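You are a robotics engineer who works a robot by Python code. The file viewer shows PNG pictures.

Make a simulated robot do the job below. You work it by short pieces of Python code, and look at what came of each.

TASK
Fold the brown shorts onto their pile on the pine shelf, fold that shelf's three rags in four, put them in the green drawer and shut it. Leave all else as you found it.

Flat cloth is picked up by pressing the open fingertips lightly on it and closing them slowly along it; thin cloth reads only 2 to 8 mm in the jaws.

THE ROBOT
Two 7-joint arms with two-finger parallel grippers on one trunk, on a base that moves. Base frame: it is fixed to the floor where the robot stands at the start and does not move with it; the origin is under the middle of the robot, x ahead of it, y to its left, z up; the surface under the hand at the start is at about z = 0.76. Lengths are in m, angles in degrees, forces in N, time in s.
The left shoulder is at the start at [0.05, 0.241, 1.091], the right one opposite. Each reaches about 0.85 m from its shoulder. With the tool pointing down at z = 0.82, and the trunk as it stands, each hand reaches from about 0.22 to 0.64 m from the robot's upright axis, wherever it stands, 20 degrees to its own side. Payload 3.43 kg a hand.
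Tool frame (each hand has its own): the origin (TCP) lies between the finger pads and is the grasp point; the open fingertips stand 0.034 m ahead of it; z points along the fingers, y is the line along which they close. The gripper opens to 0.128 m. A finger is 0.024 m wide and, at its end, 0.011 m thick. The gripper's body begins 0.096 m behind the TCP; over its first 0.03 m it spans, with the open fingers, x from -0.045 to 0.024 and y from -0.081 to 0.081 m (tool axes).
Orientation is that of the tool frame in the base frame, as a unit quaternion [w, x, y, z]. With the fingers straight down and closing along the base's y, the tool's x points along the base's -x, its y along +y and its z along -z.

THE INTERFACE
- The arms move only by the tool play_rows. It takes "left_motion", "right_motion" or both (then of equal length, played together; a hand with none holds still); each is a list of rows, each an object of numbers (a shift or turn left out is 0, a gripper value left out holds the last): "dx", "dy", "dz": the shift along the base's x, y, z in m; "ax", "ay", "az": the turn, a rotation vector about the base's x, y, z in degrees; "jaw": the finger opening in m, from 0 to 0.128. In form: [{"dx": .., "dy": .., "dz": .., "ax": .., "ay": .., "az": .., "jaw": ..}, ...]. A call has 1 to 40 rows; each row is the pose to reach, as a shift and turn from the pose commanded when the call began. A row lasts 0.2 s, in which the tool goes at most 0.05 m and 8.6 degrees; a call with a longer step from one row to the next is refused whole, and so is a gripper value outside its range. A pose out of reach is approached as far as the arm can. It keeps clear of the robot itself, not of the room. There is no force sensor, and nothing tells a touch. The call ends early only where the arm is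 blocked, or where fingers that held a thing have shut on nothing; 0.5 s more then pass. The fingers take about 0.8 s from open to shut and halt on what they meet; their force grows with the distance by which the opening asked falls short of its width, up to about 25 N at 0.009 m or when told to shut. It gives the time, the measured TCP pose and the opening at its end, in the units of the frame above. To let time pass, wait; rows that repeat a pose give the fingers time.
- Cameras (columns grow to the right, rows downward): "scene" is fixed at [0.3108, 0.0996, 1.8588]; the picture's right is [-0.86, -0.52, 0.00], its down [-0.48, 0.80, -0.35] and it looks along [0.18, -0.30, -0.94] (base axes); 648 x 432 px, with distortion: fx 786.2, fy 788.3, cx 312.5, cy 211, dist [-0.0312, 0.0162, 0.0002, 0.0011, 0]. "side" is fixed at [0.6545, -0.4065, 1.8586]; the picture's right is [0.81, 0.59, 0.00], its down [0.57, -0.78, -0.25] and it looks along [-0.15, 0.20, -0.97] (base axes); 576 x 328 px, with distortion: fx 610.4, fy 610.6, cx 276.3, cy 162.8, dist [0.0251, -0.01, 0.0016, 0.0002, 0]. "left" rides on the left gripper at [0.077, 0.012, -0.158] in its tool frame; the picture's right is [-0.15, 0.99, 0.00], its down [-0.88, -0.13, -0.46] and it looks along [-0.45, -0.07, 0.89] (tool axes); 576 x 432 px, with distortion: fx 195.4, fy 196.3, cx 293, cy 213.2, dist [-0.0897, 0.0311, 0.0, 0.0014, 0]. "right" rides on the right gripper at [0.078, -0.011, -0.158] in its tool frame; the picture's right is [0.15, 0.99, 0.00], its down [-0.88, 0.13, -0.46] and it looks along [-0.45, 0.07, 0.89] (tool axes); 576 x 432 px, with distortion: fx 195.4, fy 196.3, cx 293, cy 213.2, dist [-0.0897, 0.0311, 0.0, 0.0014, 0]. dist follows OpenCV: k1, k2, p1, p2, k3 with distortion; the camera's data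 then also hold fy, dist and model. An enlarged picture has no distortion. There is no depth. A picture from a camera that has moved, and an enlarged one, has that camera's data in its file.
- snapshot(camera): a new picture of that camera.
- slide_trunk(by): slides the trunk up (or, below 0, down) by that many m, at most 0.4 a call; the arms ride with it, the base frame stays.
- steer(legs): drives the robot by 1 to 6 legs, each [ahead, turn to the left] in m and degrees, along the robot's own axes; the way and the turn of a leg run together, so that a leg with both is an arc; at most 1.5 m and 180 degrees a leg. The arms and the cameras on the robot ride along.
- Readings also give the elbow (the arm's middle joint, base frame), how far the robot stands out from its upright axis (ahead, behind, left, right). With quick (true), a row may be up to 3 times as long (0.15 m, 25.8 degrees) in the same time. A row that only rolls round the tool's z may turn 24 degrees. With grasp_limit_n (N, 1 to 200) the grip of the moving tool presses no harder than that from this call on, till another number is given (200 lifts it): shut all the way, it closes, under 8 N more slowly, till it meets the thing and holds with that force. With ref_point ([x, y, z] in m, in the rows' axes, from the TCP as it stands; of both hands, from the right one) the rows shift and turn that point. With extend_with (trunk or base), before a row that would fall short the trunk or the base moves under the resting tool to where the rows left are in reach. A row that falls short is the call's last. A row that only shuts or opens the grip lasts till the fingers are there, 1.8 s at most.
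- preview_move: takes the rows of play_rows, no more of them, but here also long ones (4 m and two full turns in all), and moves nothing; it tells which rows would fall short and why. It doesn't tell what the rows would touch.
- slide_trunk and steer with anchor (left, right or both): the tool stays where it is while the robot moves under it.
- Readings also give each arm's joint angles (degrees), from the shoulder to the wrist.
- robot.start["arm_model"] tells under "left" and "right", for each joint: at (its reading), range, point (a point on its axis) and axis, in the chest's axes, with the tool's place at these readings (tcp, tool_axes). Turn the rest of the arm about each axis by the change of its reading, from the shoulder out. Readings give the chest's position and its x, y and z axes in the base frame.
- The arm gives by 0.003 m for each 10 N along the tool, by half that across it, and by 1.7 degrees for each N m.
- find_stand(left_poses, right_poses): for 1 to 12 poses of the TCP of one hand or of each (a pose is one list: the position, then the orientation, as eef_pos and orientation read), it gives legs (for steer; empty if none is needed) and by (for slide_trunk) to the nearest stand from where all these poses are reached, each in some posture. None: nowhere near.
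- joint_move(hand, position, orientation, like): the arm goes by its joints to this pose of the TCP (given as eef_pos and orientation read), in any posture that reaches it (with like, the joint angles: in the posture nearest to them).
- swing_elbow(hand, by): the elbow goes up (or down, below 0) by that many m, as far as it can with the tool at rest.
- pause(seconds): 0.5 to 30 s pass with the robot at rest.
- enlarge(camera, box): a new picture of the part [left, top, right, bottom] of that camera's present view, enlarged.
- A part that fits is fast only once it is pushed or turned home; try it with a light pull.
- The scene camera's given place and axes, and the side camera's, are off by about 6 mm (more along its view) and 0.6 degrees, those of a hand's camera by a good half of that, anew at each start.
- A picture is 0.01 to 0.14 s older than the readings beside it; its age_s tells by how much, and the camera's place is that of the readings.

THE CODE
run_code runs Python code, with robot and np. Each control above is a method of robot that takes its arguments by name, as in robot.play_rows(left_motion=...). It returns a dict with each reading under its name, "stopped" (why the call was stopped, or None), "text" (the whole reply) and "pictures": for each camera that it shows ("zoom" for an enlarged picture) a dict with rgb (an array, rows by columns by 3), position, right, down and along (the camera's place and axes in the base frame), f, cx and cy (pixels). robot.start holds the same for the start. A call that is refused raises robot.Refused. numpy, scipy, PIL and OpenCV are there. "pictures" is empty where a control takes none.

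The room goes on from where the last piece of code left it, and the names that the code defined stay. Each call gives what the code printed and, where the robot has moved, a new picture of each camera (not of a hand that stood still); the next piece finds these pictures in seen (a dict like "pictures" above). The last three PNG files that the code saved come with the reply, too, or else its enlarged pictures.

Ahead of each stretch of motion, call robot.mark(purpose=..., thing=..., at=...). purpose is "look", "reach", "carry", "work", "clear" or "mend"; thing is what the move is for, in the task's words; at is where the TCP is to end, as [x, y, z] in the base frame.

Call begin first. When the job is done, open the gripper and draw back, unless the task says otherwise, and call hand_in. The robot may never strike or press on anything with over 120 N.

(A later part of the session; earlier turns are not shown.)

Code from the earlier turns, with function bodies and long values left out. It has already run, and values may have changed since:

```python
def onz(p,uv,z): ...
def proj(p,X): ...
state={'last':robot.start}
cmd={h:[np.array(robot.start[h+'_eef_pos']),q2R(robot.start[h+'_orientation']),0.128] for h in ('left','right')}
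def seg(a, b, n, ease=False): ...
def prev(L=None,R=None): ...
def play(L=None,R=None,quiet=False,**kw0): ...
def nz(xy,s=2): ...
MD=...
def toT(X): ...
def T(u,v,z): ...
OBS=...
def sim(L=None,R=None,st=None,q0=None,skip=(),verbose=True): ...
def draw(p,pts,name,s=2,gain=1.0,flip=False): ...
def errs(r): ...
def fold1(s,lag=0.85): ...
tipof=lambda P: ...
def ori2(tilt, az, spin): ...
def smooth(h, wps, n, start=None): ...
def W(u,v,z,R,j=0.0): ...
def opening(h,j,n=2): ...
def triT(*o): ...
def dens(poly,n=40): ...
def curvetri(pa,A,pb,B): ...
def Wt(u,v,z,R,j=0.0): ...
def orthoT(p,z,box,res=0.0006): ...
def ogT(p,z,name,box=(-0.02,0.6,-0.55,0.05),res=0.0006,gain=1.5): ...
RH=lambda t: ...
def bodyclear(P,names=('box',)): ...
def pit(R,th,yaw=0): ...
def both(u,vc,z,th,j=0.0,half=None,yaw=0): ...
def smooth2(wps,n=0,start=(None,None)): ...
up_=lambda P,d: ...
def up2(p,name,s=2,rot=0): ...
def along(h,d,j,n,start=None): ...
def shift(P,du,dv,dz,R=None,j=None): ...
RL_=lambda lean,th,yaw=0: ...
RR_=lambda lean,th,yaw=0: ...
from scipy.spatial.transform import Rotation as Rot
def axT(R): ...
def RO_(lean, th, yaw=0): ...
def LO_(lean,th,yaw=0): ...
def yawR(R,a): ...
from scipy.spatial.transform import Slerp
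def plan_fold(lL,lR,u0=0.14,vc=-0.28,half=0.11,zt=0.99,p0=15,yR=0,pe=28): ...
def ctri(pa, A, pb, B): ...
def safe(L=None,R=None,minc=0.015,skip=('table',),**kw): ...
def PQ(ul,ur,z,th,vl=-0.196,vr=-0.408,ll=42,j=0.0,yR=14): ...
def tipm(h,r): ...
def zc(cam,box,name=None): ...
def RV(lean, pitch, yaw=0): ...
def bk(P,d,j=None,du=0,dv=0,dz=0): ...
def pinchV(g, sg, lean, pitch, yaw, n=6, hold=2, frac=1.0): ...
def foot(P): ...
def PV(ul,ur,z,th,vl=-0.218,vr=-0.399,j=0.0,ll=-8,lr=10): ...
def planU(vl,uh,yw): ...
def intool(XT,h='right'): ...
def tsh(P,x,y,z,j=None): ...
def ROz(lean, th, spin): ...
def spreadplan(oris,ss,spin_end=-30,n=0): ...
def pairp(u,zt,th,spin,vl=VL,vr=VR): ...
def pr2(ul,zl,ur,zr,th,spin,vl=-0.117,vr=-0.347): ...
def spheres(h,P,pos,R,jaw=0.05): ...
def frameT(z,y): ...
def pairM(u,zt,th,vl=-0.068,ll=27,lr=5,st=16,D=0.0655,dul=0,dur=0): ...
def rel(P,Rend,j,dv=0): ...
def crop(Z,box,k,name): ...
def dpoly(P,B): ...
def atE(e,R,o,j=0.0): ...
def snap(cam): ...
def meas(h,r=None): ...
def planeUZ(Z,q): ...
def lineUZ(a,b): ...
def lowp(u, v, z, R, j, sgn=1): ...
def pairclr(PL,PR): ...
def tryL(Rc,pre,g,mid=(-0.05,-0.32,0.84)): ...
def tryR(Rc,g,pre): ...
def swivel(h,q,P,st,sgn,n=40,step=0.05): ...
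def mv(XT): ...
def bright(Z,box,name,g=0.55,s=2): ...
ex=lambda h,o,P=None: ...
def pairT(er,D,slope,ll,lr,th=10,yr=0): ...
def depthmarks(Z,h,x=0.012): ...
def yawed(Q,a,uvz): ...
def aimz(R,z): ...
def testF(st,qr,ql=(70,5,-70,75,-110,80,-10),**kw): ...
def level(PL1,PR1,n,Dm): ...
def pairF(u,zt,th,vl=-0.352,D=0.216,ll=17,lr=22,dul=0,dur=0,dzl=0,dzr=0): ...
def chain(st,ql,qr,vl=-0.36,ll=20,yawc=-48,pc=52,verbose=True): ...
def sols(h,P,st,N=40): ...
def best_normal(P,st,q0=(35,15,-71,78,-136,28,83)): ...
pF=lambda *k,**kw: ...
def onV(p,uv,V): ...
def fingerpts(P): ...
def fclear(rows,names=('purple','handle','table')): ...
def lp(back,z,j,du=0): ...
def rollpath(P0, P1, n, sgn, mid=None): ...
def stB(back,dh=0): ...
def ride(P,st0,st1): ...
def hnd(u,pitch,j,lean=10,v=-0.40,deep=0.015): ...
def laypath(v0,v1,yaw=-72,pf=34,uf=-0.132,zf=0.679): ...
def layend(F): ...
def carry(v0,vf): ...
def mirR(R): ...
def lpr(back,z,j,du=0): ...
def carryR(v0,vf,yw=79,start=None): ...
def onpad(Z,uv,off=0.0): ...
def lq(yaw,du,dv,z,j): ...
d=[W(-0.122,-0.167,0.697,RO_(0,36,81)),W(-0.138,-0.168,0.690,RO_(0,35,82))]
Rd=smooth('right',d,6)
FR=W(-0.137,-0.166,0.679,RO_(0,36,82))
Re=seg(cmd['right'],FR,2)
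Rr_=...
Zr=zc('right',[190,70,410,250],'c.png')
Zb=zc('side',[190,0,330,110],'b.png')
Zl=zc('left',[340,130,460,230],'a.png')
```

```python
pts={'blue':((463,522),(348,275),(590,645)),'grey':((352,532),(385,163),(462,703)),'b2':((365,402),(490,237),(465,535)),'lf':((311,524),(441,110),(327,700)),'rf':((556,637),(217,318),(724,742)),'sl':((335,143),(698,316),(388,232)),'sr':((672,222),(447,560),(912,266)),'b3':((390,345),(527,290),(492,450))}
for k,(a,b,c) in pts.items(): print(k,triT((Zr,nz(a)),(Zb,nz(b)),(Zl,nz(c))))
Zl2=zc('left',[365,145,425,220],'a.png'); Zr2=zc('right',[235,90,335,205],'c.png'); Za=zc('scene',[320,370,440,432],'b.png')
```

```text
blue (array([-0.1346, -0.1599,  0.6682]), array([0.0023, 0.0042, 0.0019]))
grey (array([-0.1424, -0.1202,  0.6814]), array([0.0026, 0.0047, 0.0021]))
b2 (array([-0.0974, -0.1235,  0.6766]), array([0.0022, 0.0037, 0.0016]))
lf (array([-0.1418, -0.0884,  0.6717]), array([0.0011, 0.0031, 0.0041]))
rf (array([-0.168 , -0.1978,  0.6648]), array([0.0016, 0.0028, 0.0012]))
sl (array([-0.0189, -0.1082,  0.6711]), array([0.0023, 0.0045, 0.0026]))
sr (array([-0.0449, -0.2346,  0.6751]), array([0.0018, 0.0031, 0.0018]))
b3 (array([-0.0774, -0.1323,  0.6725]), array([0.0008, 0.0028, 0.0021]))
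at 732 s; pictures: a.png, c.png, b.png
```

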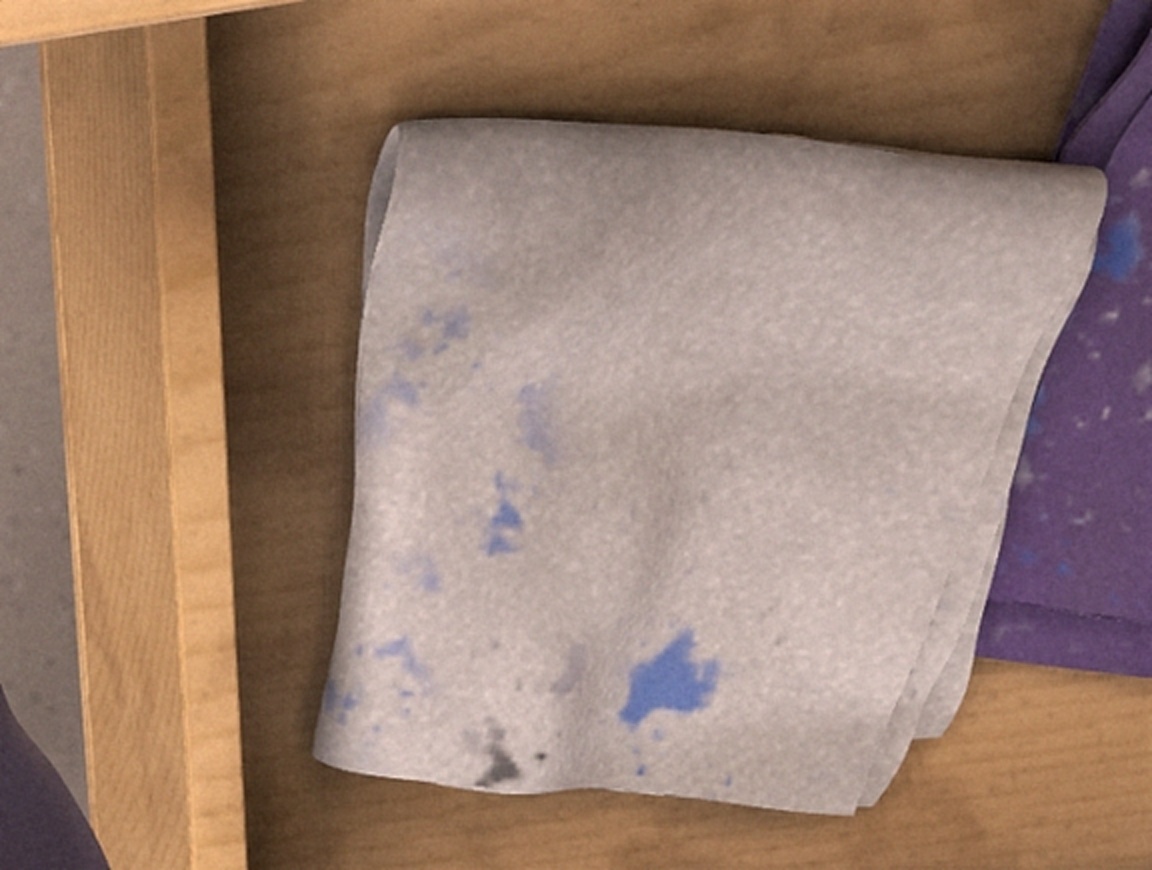

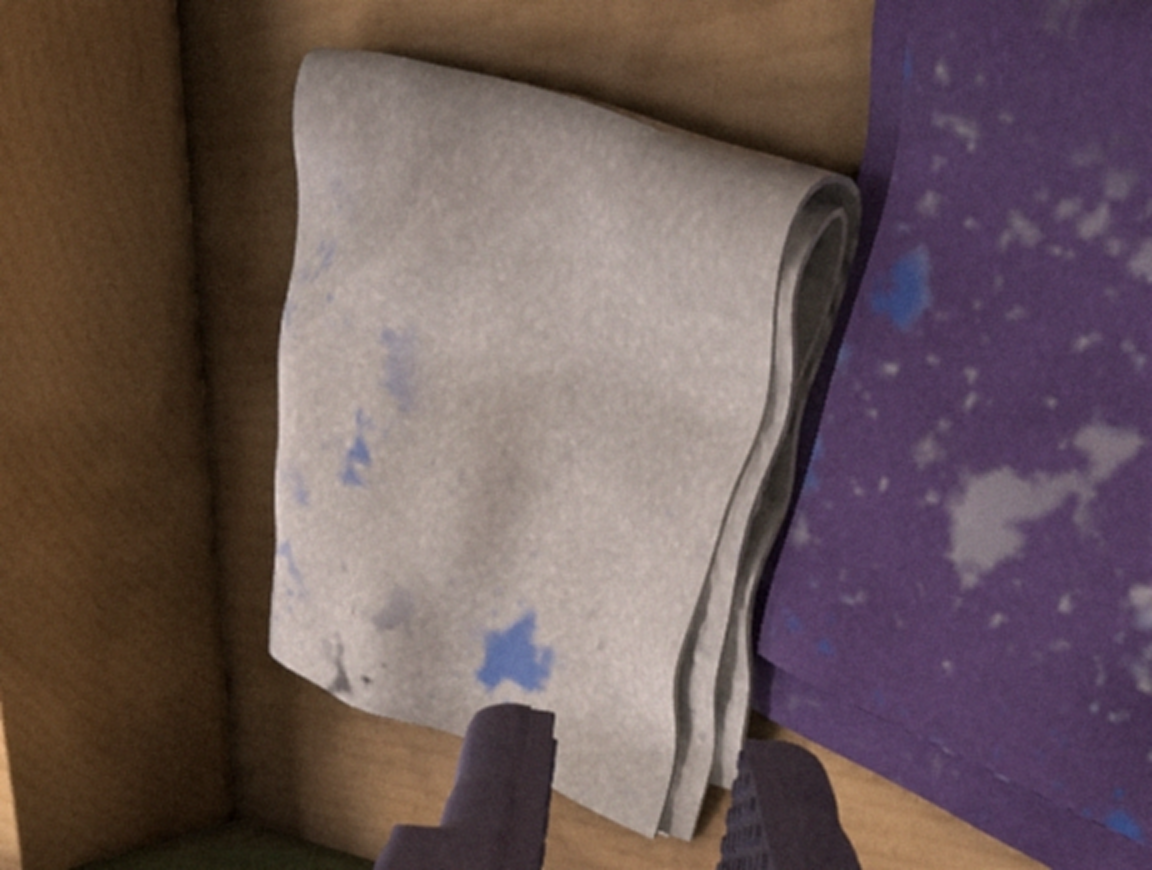

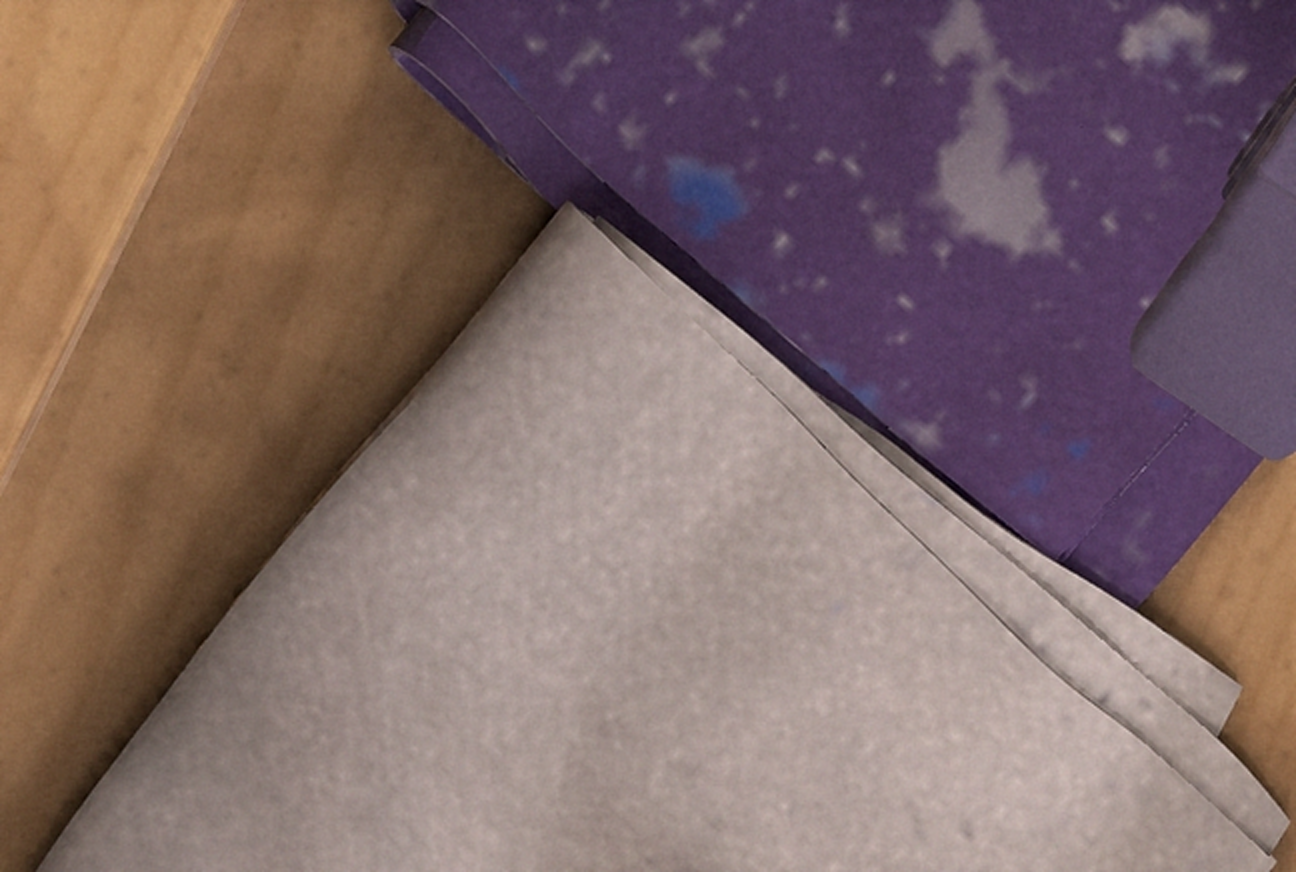

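```python
Za=zc('scene',[480,270,600,400],'a.png'); Zb=zc('side',[60,55,170,160],'b.png')
for v in (-0.33,-0.40,-0.47): print(v,(proj(Za,T(-0.253,v,0.692))*2).round(),(proj(Zb,T(-0.253,v,0.692))*2).round())
P0=hnd(-0.253,14,0.024,deep=-0.03); P1=hnd(-0.253,14,0.024,deep=0.018)
print(toT(tipof(P0)),toT(tipof(P1)),np.degrees((P0[1]*cmd['right'][1].inv()).magnitude()))
print(OBS['dhandle'],OBS['dfront'])
```

```text
-0.33 [[576. 729.]] [[658. 150.]]
-0.4 [[691. 445.]] [[534. 320.]]
-0.47 [[801. 170.]] [[406. 494.]]
[-0.2601 -0.4052  0.7207] [-0.2487 -0.3969  0.6748] 80.6848275729561
([-0.258, -0.487, 0.685], [-0.213, -0.313, 0.7]) ([-0.213, -0.762, 0.64], [-0.197, -0.03, 0.738])
at 732 s; pictures: a.png, b.png
```

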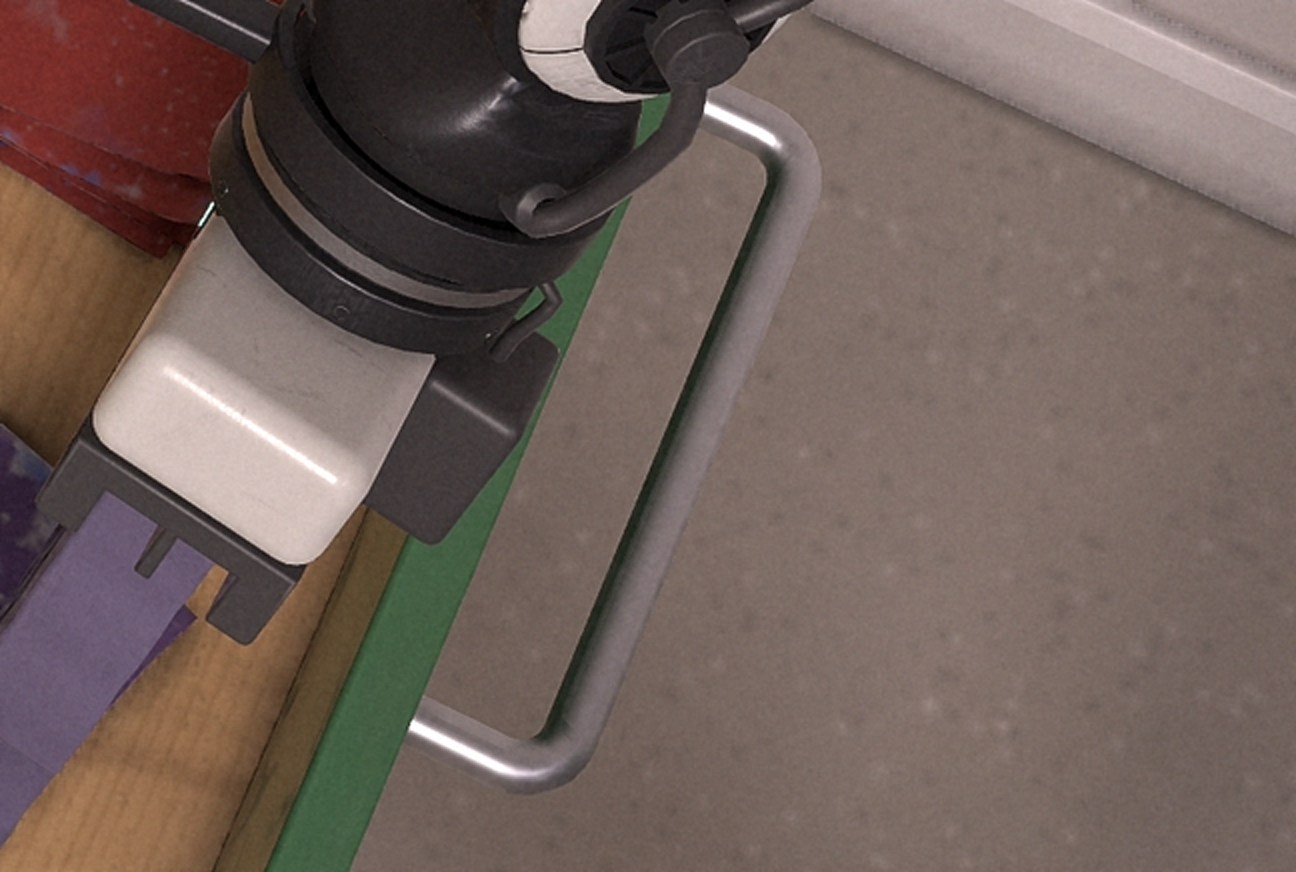

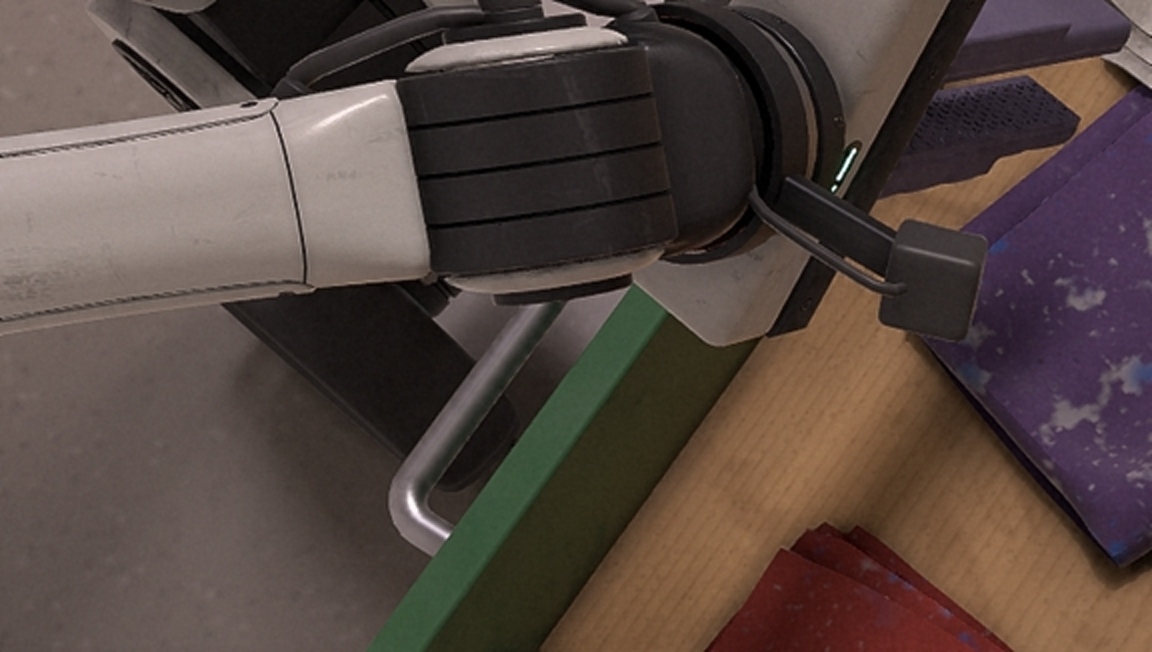

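```python
OBS['white']=([-0.17,-0.237,0.66],[-0.015,-0.085,0.69])
sl=Slerp([0,1],Rot.concatenate([cmd['right'][1],P0[1]]))
wp=[W(-0.16,-0.30,0.785,sl(0.3),0.024),W(-0.24,-0.38,0.785,sl(0.8),0.024),hnd(-0.253,14,0.024,deep=-0.055),P0]
Rh=smooth('right',wp,None)
Rh2=seg(P0,P1,4)
q,d=sim(R=Rh+Rh2)
print(len(Rh),fclear(Rh+Rh2,('dfront','dhandle')))
push=[hnd(-0.253+0.219*s,14+11*s,0.0,deep=0.018) for s in np.linspace(0,1,15)[1:]]
q,d=sim(R=Rh+Rh2+push,skip=('dfront','dhandle','dleft','dright','dfloor','red','purple','white'))
p=prev(R=Rh+Rh2+push)
```

```text
{'r.wallR': (0.033, 11), 'r.dfront': (0.009, 17), 'r.dhandle': (-0.012, 17), 'r.dfloor': (0.033, 17)} n 18
  q {'left': array([ 106.,   64., -123.,  113., -102.,   64.,   59.]), 'right': array([  13.,   50.,  -63.,  114., -151.,   58.,  142.])}
14 {'dfront': (0.0129, 17), 'dhandle': (0.0, 15)}
{'r.table': (0.042, 31), 'r.wallR': (0.033, 11)} n 32
  q {'left': array([ 106.,   64., -123.,  113., -102.,   64.,   59.]), 'right': array([  33.,   30.,  -61.,   78., -141.,   49.,  124.])}
every row is in reach
at 732 s; pictures: scene, side
```

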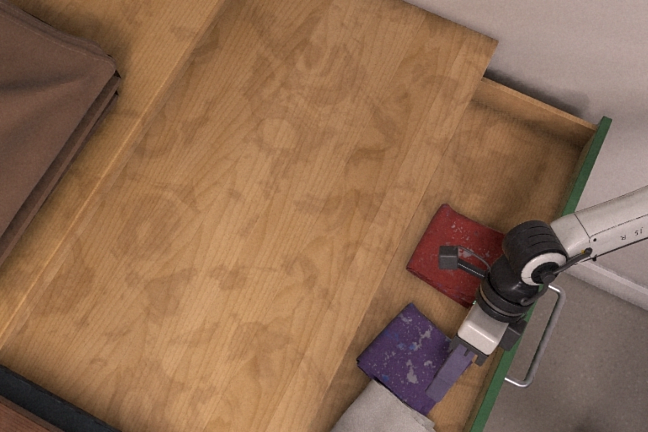

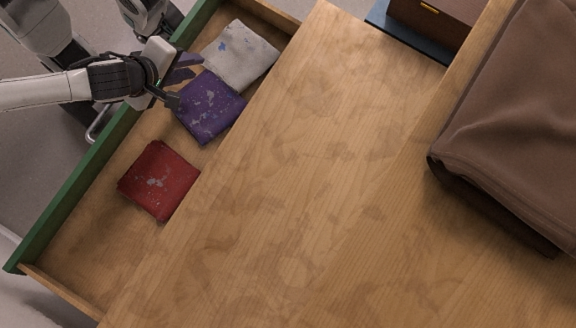

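```python
for v,lean,pt in [(-0.40,10,14),(-0.365,10,14),(-0.365,16,14),(-0.365,5,14),(-0.365,10,10)]:
    P0=hnd(-0.253,pt,0.024,lean,v,deep=-0.03); P1=hnd(-0.253,pt,0.024,lean,v,deep=0.018)
    sl=Slerp([0,1],Rot.concatenate([cmd['right'][1],P0[1]]))
    wp=[W(-0.16,-0.28,0.778,sl(0.3),0.024),W(-0.235,v+0.02,0.775,sl(0.8),0.024),hnd(-0.253,pt,0.024,lean,v,deep=-0.052),P0]
    Rh=smooth('right',wp,None); Rh2=seg(P0,P1,4)
    q,d=sim(R=Rh+Rh2,verbose=False); print(v,lean,pt,{k:d[k] for k in ('r.wallR','r.lim','r.self','r.dfront','r.step')},np.degrees(q['right']).round(),fclear(Rh,('dfront',)))
print(MD['right']['rng']*180/np.pi)
```

```text
-0.4 10 14 {'r.wallR': (0.036, 11), 'r.lim': (13.371, 17), 'r.self': (0.087, 13), 'r.dfront': (0.009, 17), 'r.step': (-10.451, 0)} [  13.   50.  -62.  114. -151.   58.  142.] {'dfront': (0.0243, 13)}
-0.365 10 14 {'r.wallR': (0.058, 11), 'r.lim': (9.379, 17), 'r.self': (0.064, 12), 'r.dfront': (0.009, 17), 'r.step': (-10.368, 1)} [  13.   45.  -63.  114. -155.   63.  144.] {'dfront': (0.0243, 13)}
-0.365 16 14 {'r.wallR': (0.043, 12), 'r.lim': (15.92, 11), 'r.self': (0.077, 15), 'r.dfront': (0.009, 17), 'r.step': (-9.53, 1)} [  12.   48.  -62.  112. -147.   54.  139.] {'dfront': (0.0239, 13)}
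-0.365 5 14 {'r.wallR': (0.073, 11), 'r.lim': (4.298, 17), 'r.self': (0.054, 12), 'r.dfront': (0.009, 17), 'r.step': (-11.045, 1)} [  14.   42.  -65.  114. -160.   70.  147.] {'dfront': (0.0247, 13)}
-0.365 10 10 {'r.wallR': (0.06, 11), 'r.lim': (15.457, 17), 'r.self': (0.074, 13), 'r.dfront': (0.009, 17), 'r.step': (-10.458, 1)} [  17.   44.  -65.  112. -149.   65.  143.] {'dfront': (0.0221, 13)}
[[ -66.  170.]
 [ -23.  147.]
 [-147.  147.]
 [   2.  144.]
 [-164.  164.]
 [-115.  115.]
 [-172.  172.]]
at 732 s; pictures: none, as the robot has not moved
```

```python
v_,lean_,pt_=-0.37,10,11
P0=hnd(-0.253,pt_,0.024,lean_,v_,deep=-0.03); P1=hnd(-0.253,pt_,0.024,lean_,v_,deep=0.018)
sl=Slerp([0,1],Rot.concatenate([cmd['right'][1],P0[1]]))
wp=[W(-0.16,-0.28,0.778,sl(0.3),0.024),W(-0.235,v_+0.02,0.777,sl(0.8),0.024),hnd(-0.253,pt_,0.024,lean_,v_,deep=-0.052),P0]
Rh=smooth('right',wp,None)
safe(R=Rh,skip=('dhandle',),minc=0.012)
robot.mark(purpose='reach',thing='green drawer',at=[float(x) for x in P1[0]])
r=play(R=Rh); print(meas('right'))
Zr=zc('right',[200,110,400,270],'c.png')
print([(proj(Zr,T(-0.253,v,0.692))*2).round() for v in (-0.33,-0.37,-0.42)])
```

```text
{'r.dfront': (0.018, 13), 'r.dhandle': (0.024, 13)} n 14
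  q {'left': array([ 106.,   64., -123.,  113., -102.,   64.,   59.]), 'right': array([  17.,   50.,  -62.,  122., -147.,   69.,  145.])}
t 735.7 stopped None base [-0.1752, -0.081, -3.8] chest [-0.1763, -0.0813, 1.2321] out [0.52, 0.28, 0.58, 0.53]
  left [0.2978, 0.2137, 0.9303] z_t [ 0.2   0.01 -0.98] gap 0.0504 elbow [0.056, 0.417, 1.262] q [105.7, 64.4, -122.6, 112.9, -101.5, 63.9, 59.0]
  right [0.1143, -0.2614, 0.7562] z_t [ 0.17  0.19 -0.97] gap 0.0241 elbow [-0.09, -0.554, 1.028] q [16.1, 49.5, -60.9, 122.2, -146.1, 70.2, 144.0]
[0.     0.0005 0.0023]
[array([[512., 555.]]), array([[536., 416.]]), array([[572., 195.]])]
at 736 s; pictures: scene, right, side, c.png
```

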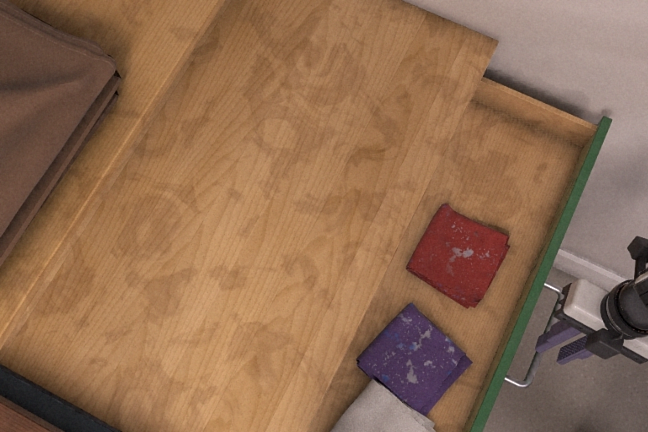

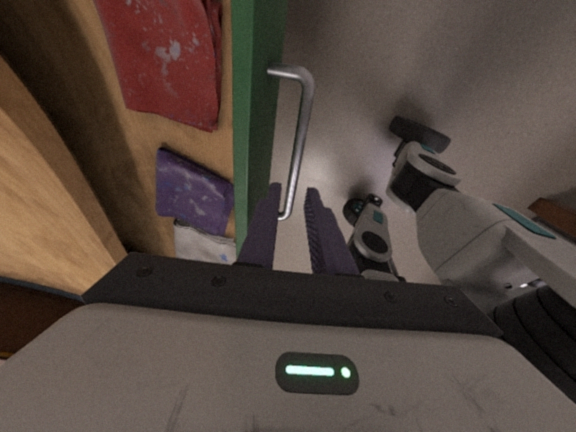

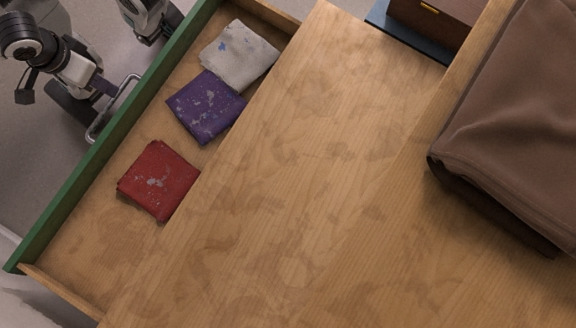

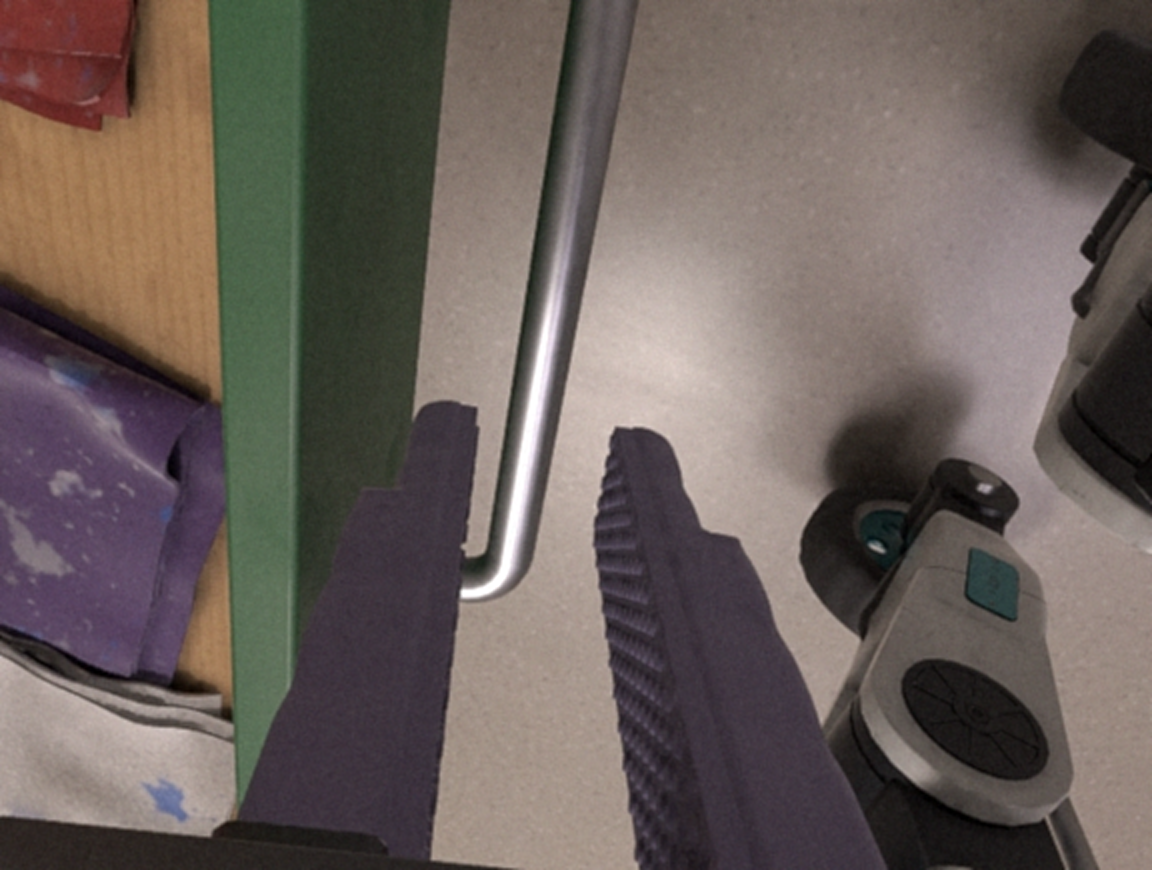

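```python
Zs=zc('side',[100,5,300,235],'b.png')
Rh2=seg(P0,P1,4)+[(P1[0],P1[1],0.0)]
r=play(R=Rh2); print(meas('right'))
assert not state['bad'] and r['right_gripper_gap']>0.004 if 'right_gripper_gap' in r else not state['bad']
ss=np.linspace(0,1,14)[1:]; ss=0.35*ss+0.65*(3*ss**2-2*ss**3)
push=[hnd(-0.253+0.195*s,pt_+(24-pt_)*s,0.0,lean_,v_,deep=0.018) for s in ss]
safe(R=push,skip=('dfront','dhandle','dleft','dright','dfloor','red','purple','white'),minc=0.02)
robot.mark(purpose='work',thing='green drawer',at=[float(x) for x in hnd(-0.034,25,0,lean_,v_,0.018)[0]])
r=play(R=push); print(meas('right'))
Za=zc('scene',[340,200,560,400],'a.png'); Zr=zc('right',[150,60,400,270],'c.png')
```

```text
t 737.7 stopped None base [-0.1752, -0.081, -3.8] chest [-0.176, -0.0812, 1.232] out [0.52, 0.28, 0.58, 0.51]
  left [0.298, 0.2138, 0.93] z_t [ 0.2   0.01 -0.98] gap 0.0504 elbow [0.056, 0.417, 1.262] q [105.7, 64.4, -122.6, 112.9, -101.5, 63.9, 59.0]
  right [0.1236, -0.2524, 0.7103] z_t [ 0.17  0.19 -0.97] gap 0.0119 elbow [-0.089, -0.534, 1.008] q [14.7, 44.3, -62.4, 112.7, -149.4, 65.2, 141.5]
[0.0009 0.0005 0.0028]
{'r.dfront': (-0.012, 2), 'r.dhandle': (-0.012, 0), 'r.dfloor': (0.01, 7), 'r.red': (0.024, 6), 'r.purple': (-0.008, 12)} n 13
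  q {'left': array([ 106.,   64., -123.,  113., -102.,   64.,   59.]), 'right': array([  30.,   29.,  -60.,   83., -147.,   53.,  128.])}
t 740.6 stopped None base [-0.1752, -0.081, -3.8] chest [-0.177, -0.0813, 1.232] out [0.52, 0.28, 0.58, 0.45]
  left [0.2974, 0.2136, 0.9306] z_t [ 0.2   0.01 -0.98] gap 0.0504 elbow [0.056, 0.417, 1.262] q [105.7, 64.4, -122.6, 112.9, -101.5, 63.9, 59.1]
  right [0.3077, -0.2386, 0.7079] z_t [ 0.37  0.2  -0.91] gap 0.0119 elbow [-0.003, -0.472, 0.997] q [30.6, 29.4, -61.3, 84.1, -145.6, 54.2, 128.7]
[-0.006  -0.      0.0015]
at 741 s; pictures: scene, right, side, b.png, a.png, c.png
```

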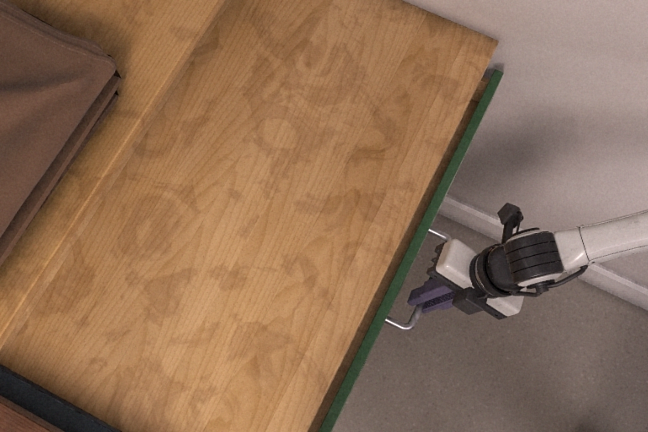

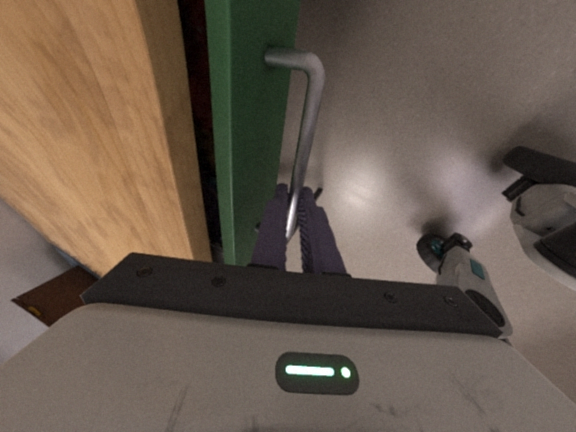

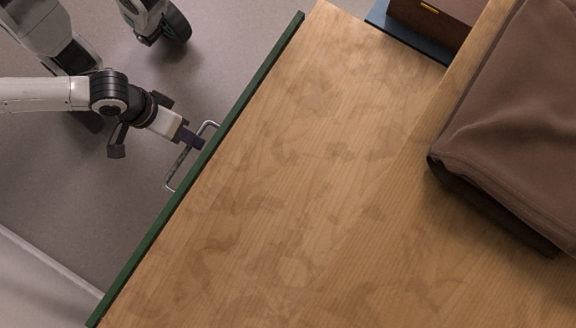

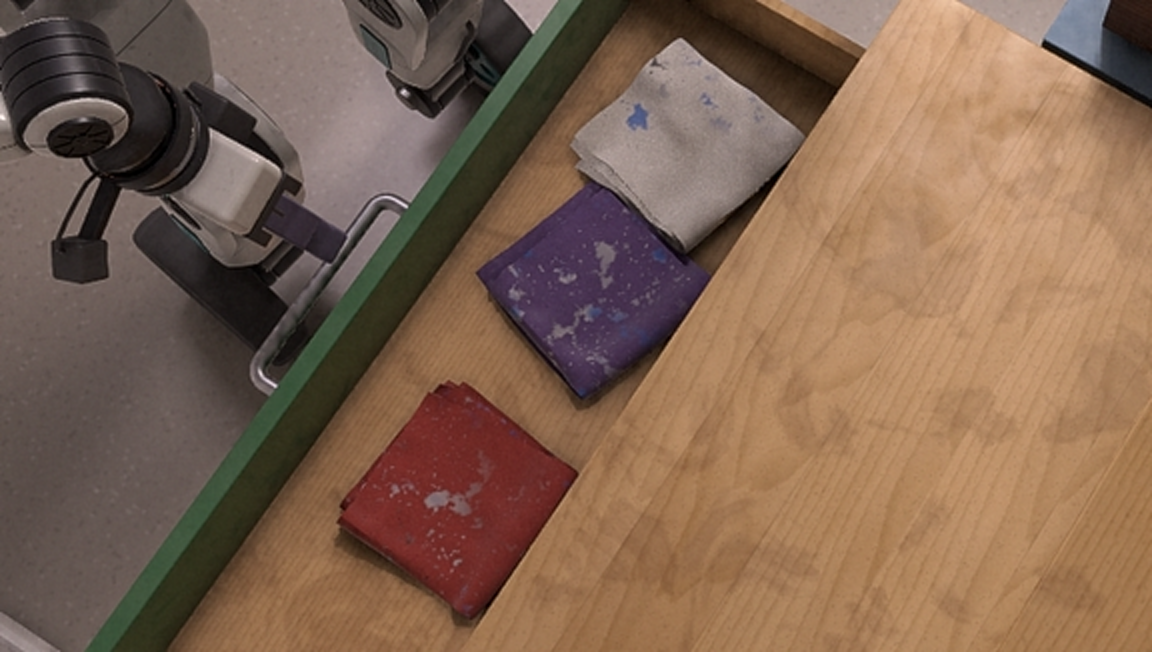

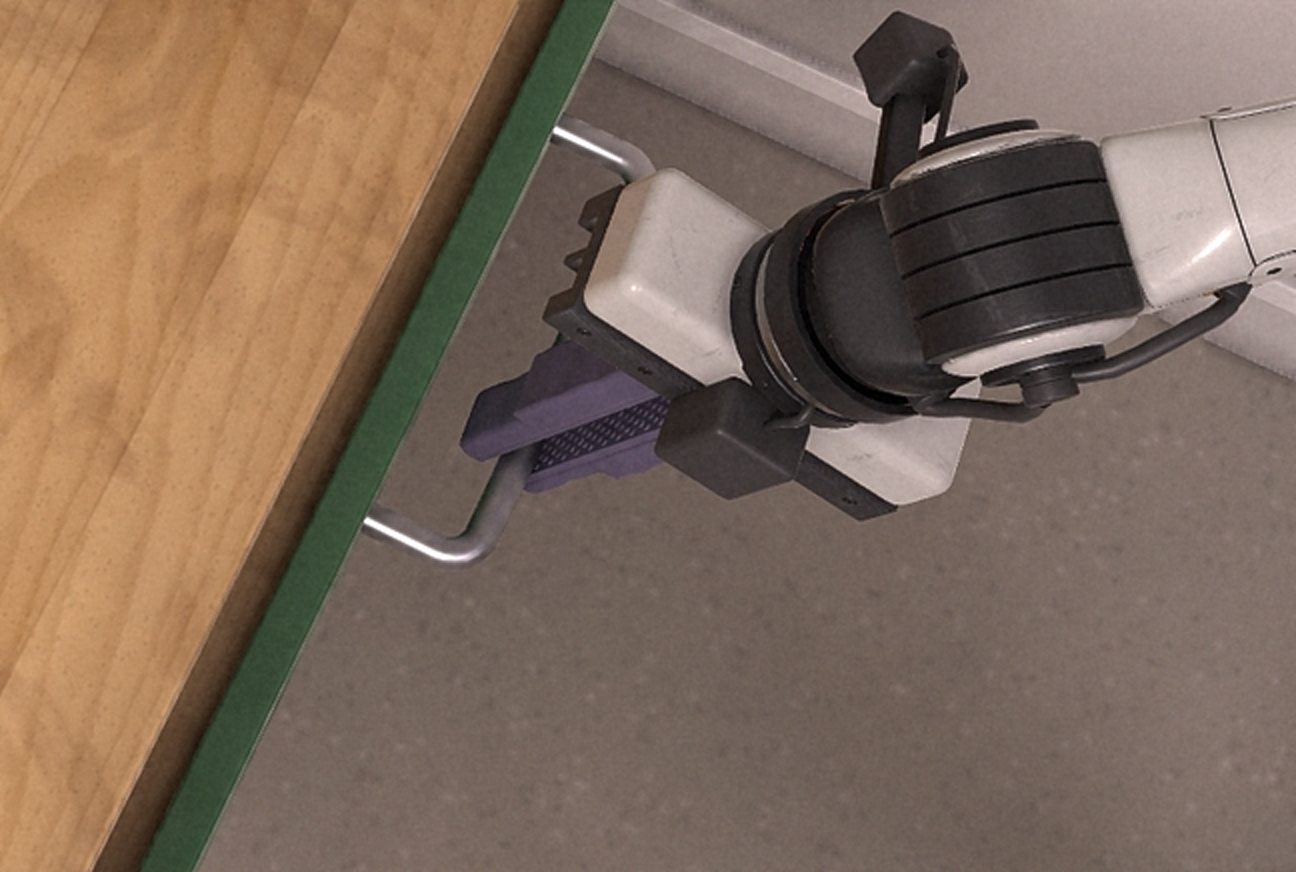

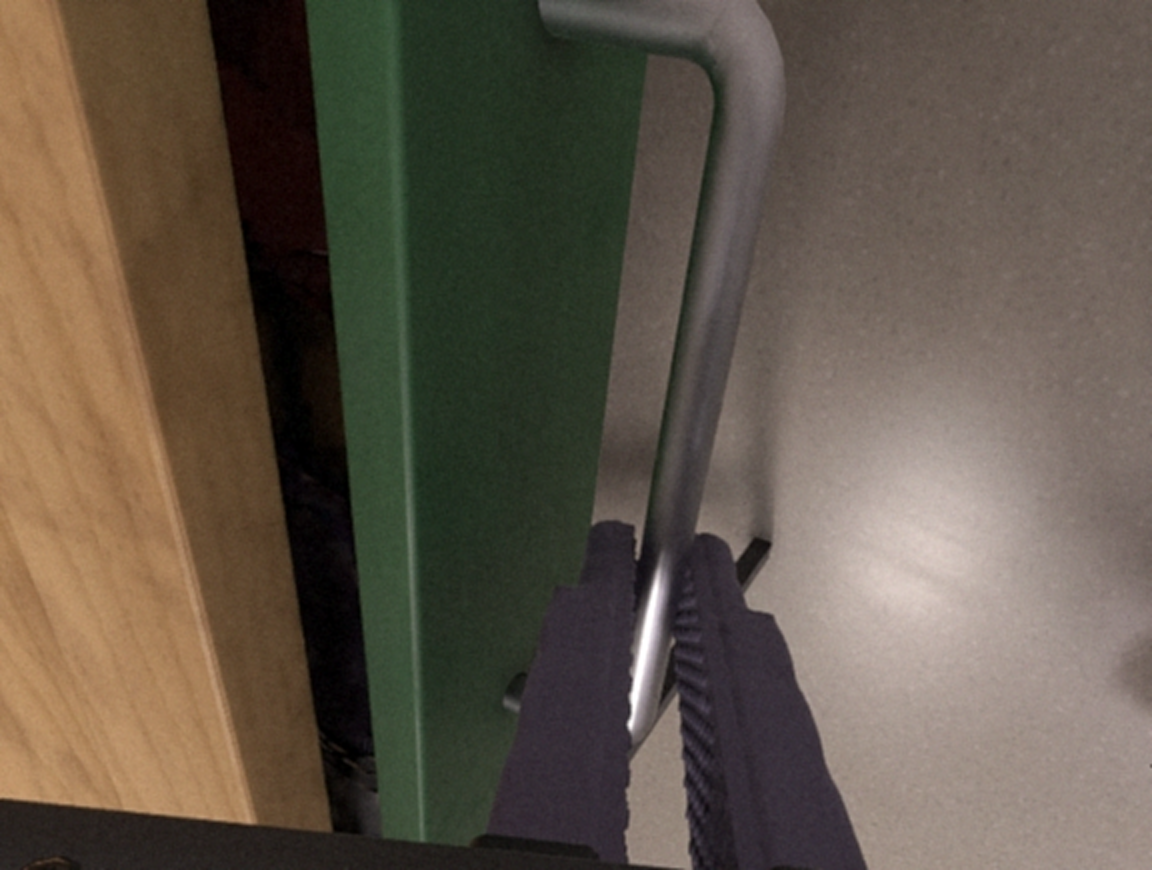

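```python
push=[hnd(u,24+(u+0.058)/0.034,0.0,lean_,v_,deep=0.018) for u in (-0.05,-0.042,-0.035,-0.030,-0.026,-0.023)]
r=play(R=push); print(meas('right'))
from scipy.spatial.transform import Rotation
def barU(r):
    q=r['right_orientation']; R=Rot.from_quat([q[1],q[2],q[3],q[0]]); return toT(np.array(r['right_eef_pos'])+R.apply([0,0,0.034-0.018])).round(4)
print(barU(r))
Za=zc('scene',[340,200,560,400],'a.png'); Zr=zc('right',[150,60,400,270],'c.png'); Zb=zc('side',[100,60,300,235],'b.png')
```

```text
t 742.0 stopped None base [-0.1729, -0.0865, -4.2] chest [-0.178, -0.0813, 1.2322] out [0.56, 0.28, 0.58, 0.43]
  left [0.2967, 0.2135, 0.9311] z_t [ 0.2   0.01 -0.98] gap 0.0504 elbow [0.056, 0.417, 1.262] q [105.6, 64.4, -122.6, 112.9, -101.5, 63.9, 59.1]
  right [0.3392, -0.2363, 0.7077] z_t [ 0.38  0.2  -0.9 ] gap 0.0119 elbow [0.016, -0.455, 0.999] q [33.9, 25.6, -60.8, 76.3, -142.9, 52.5, 124.4]
[-0.0092 -0.0003  0.0014]
[-0.0325 -0.3696  0.6933]
at 742 s; pictures: scene, right, side, a.png, c.png, b.png
```

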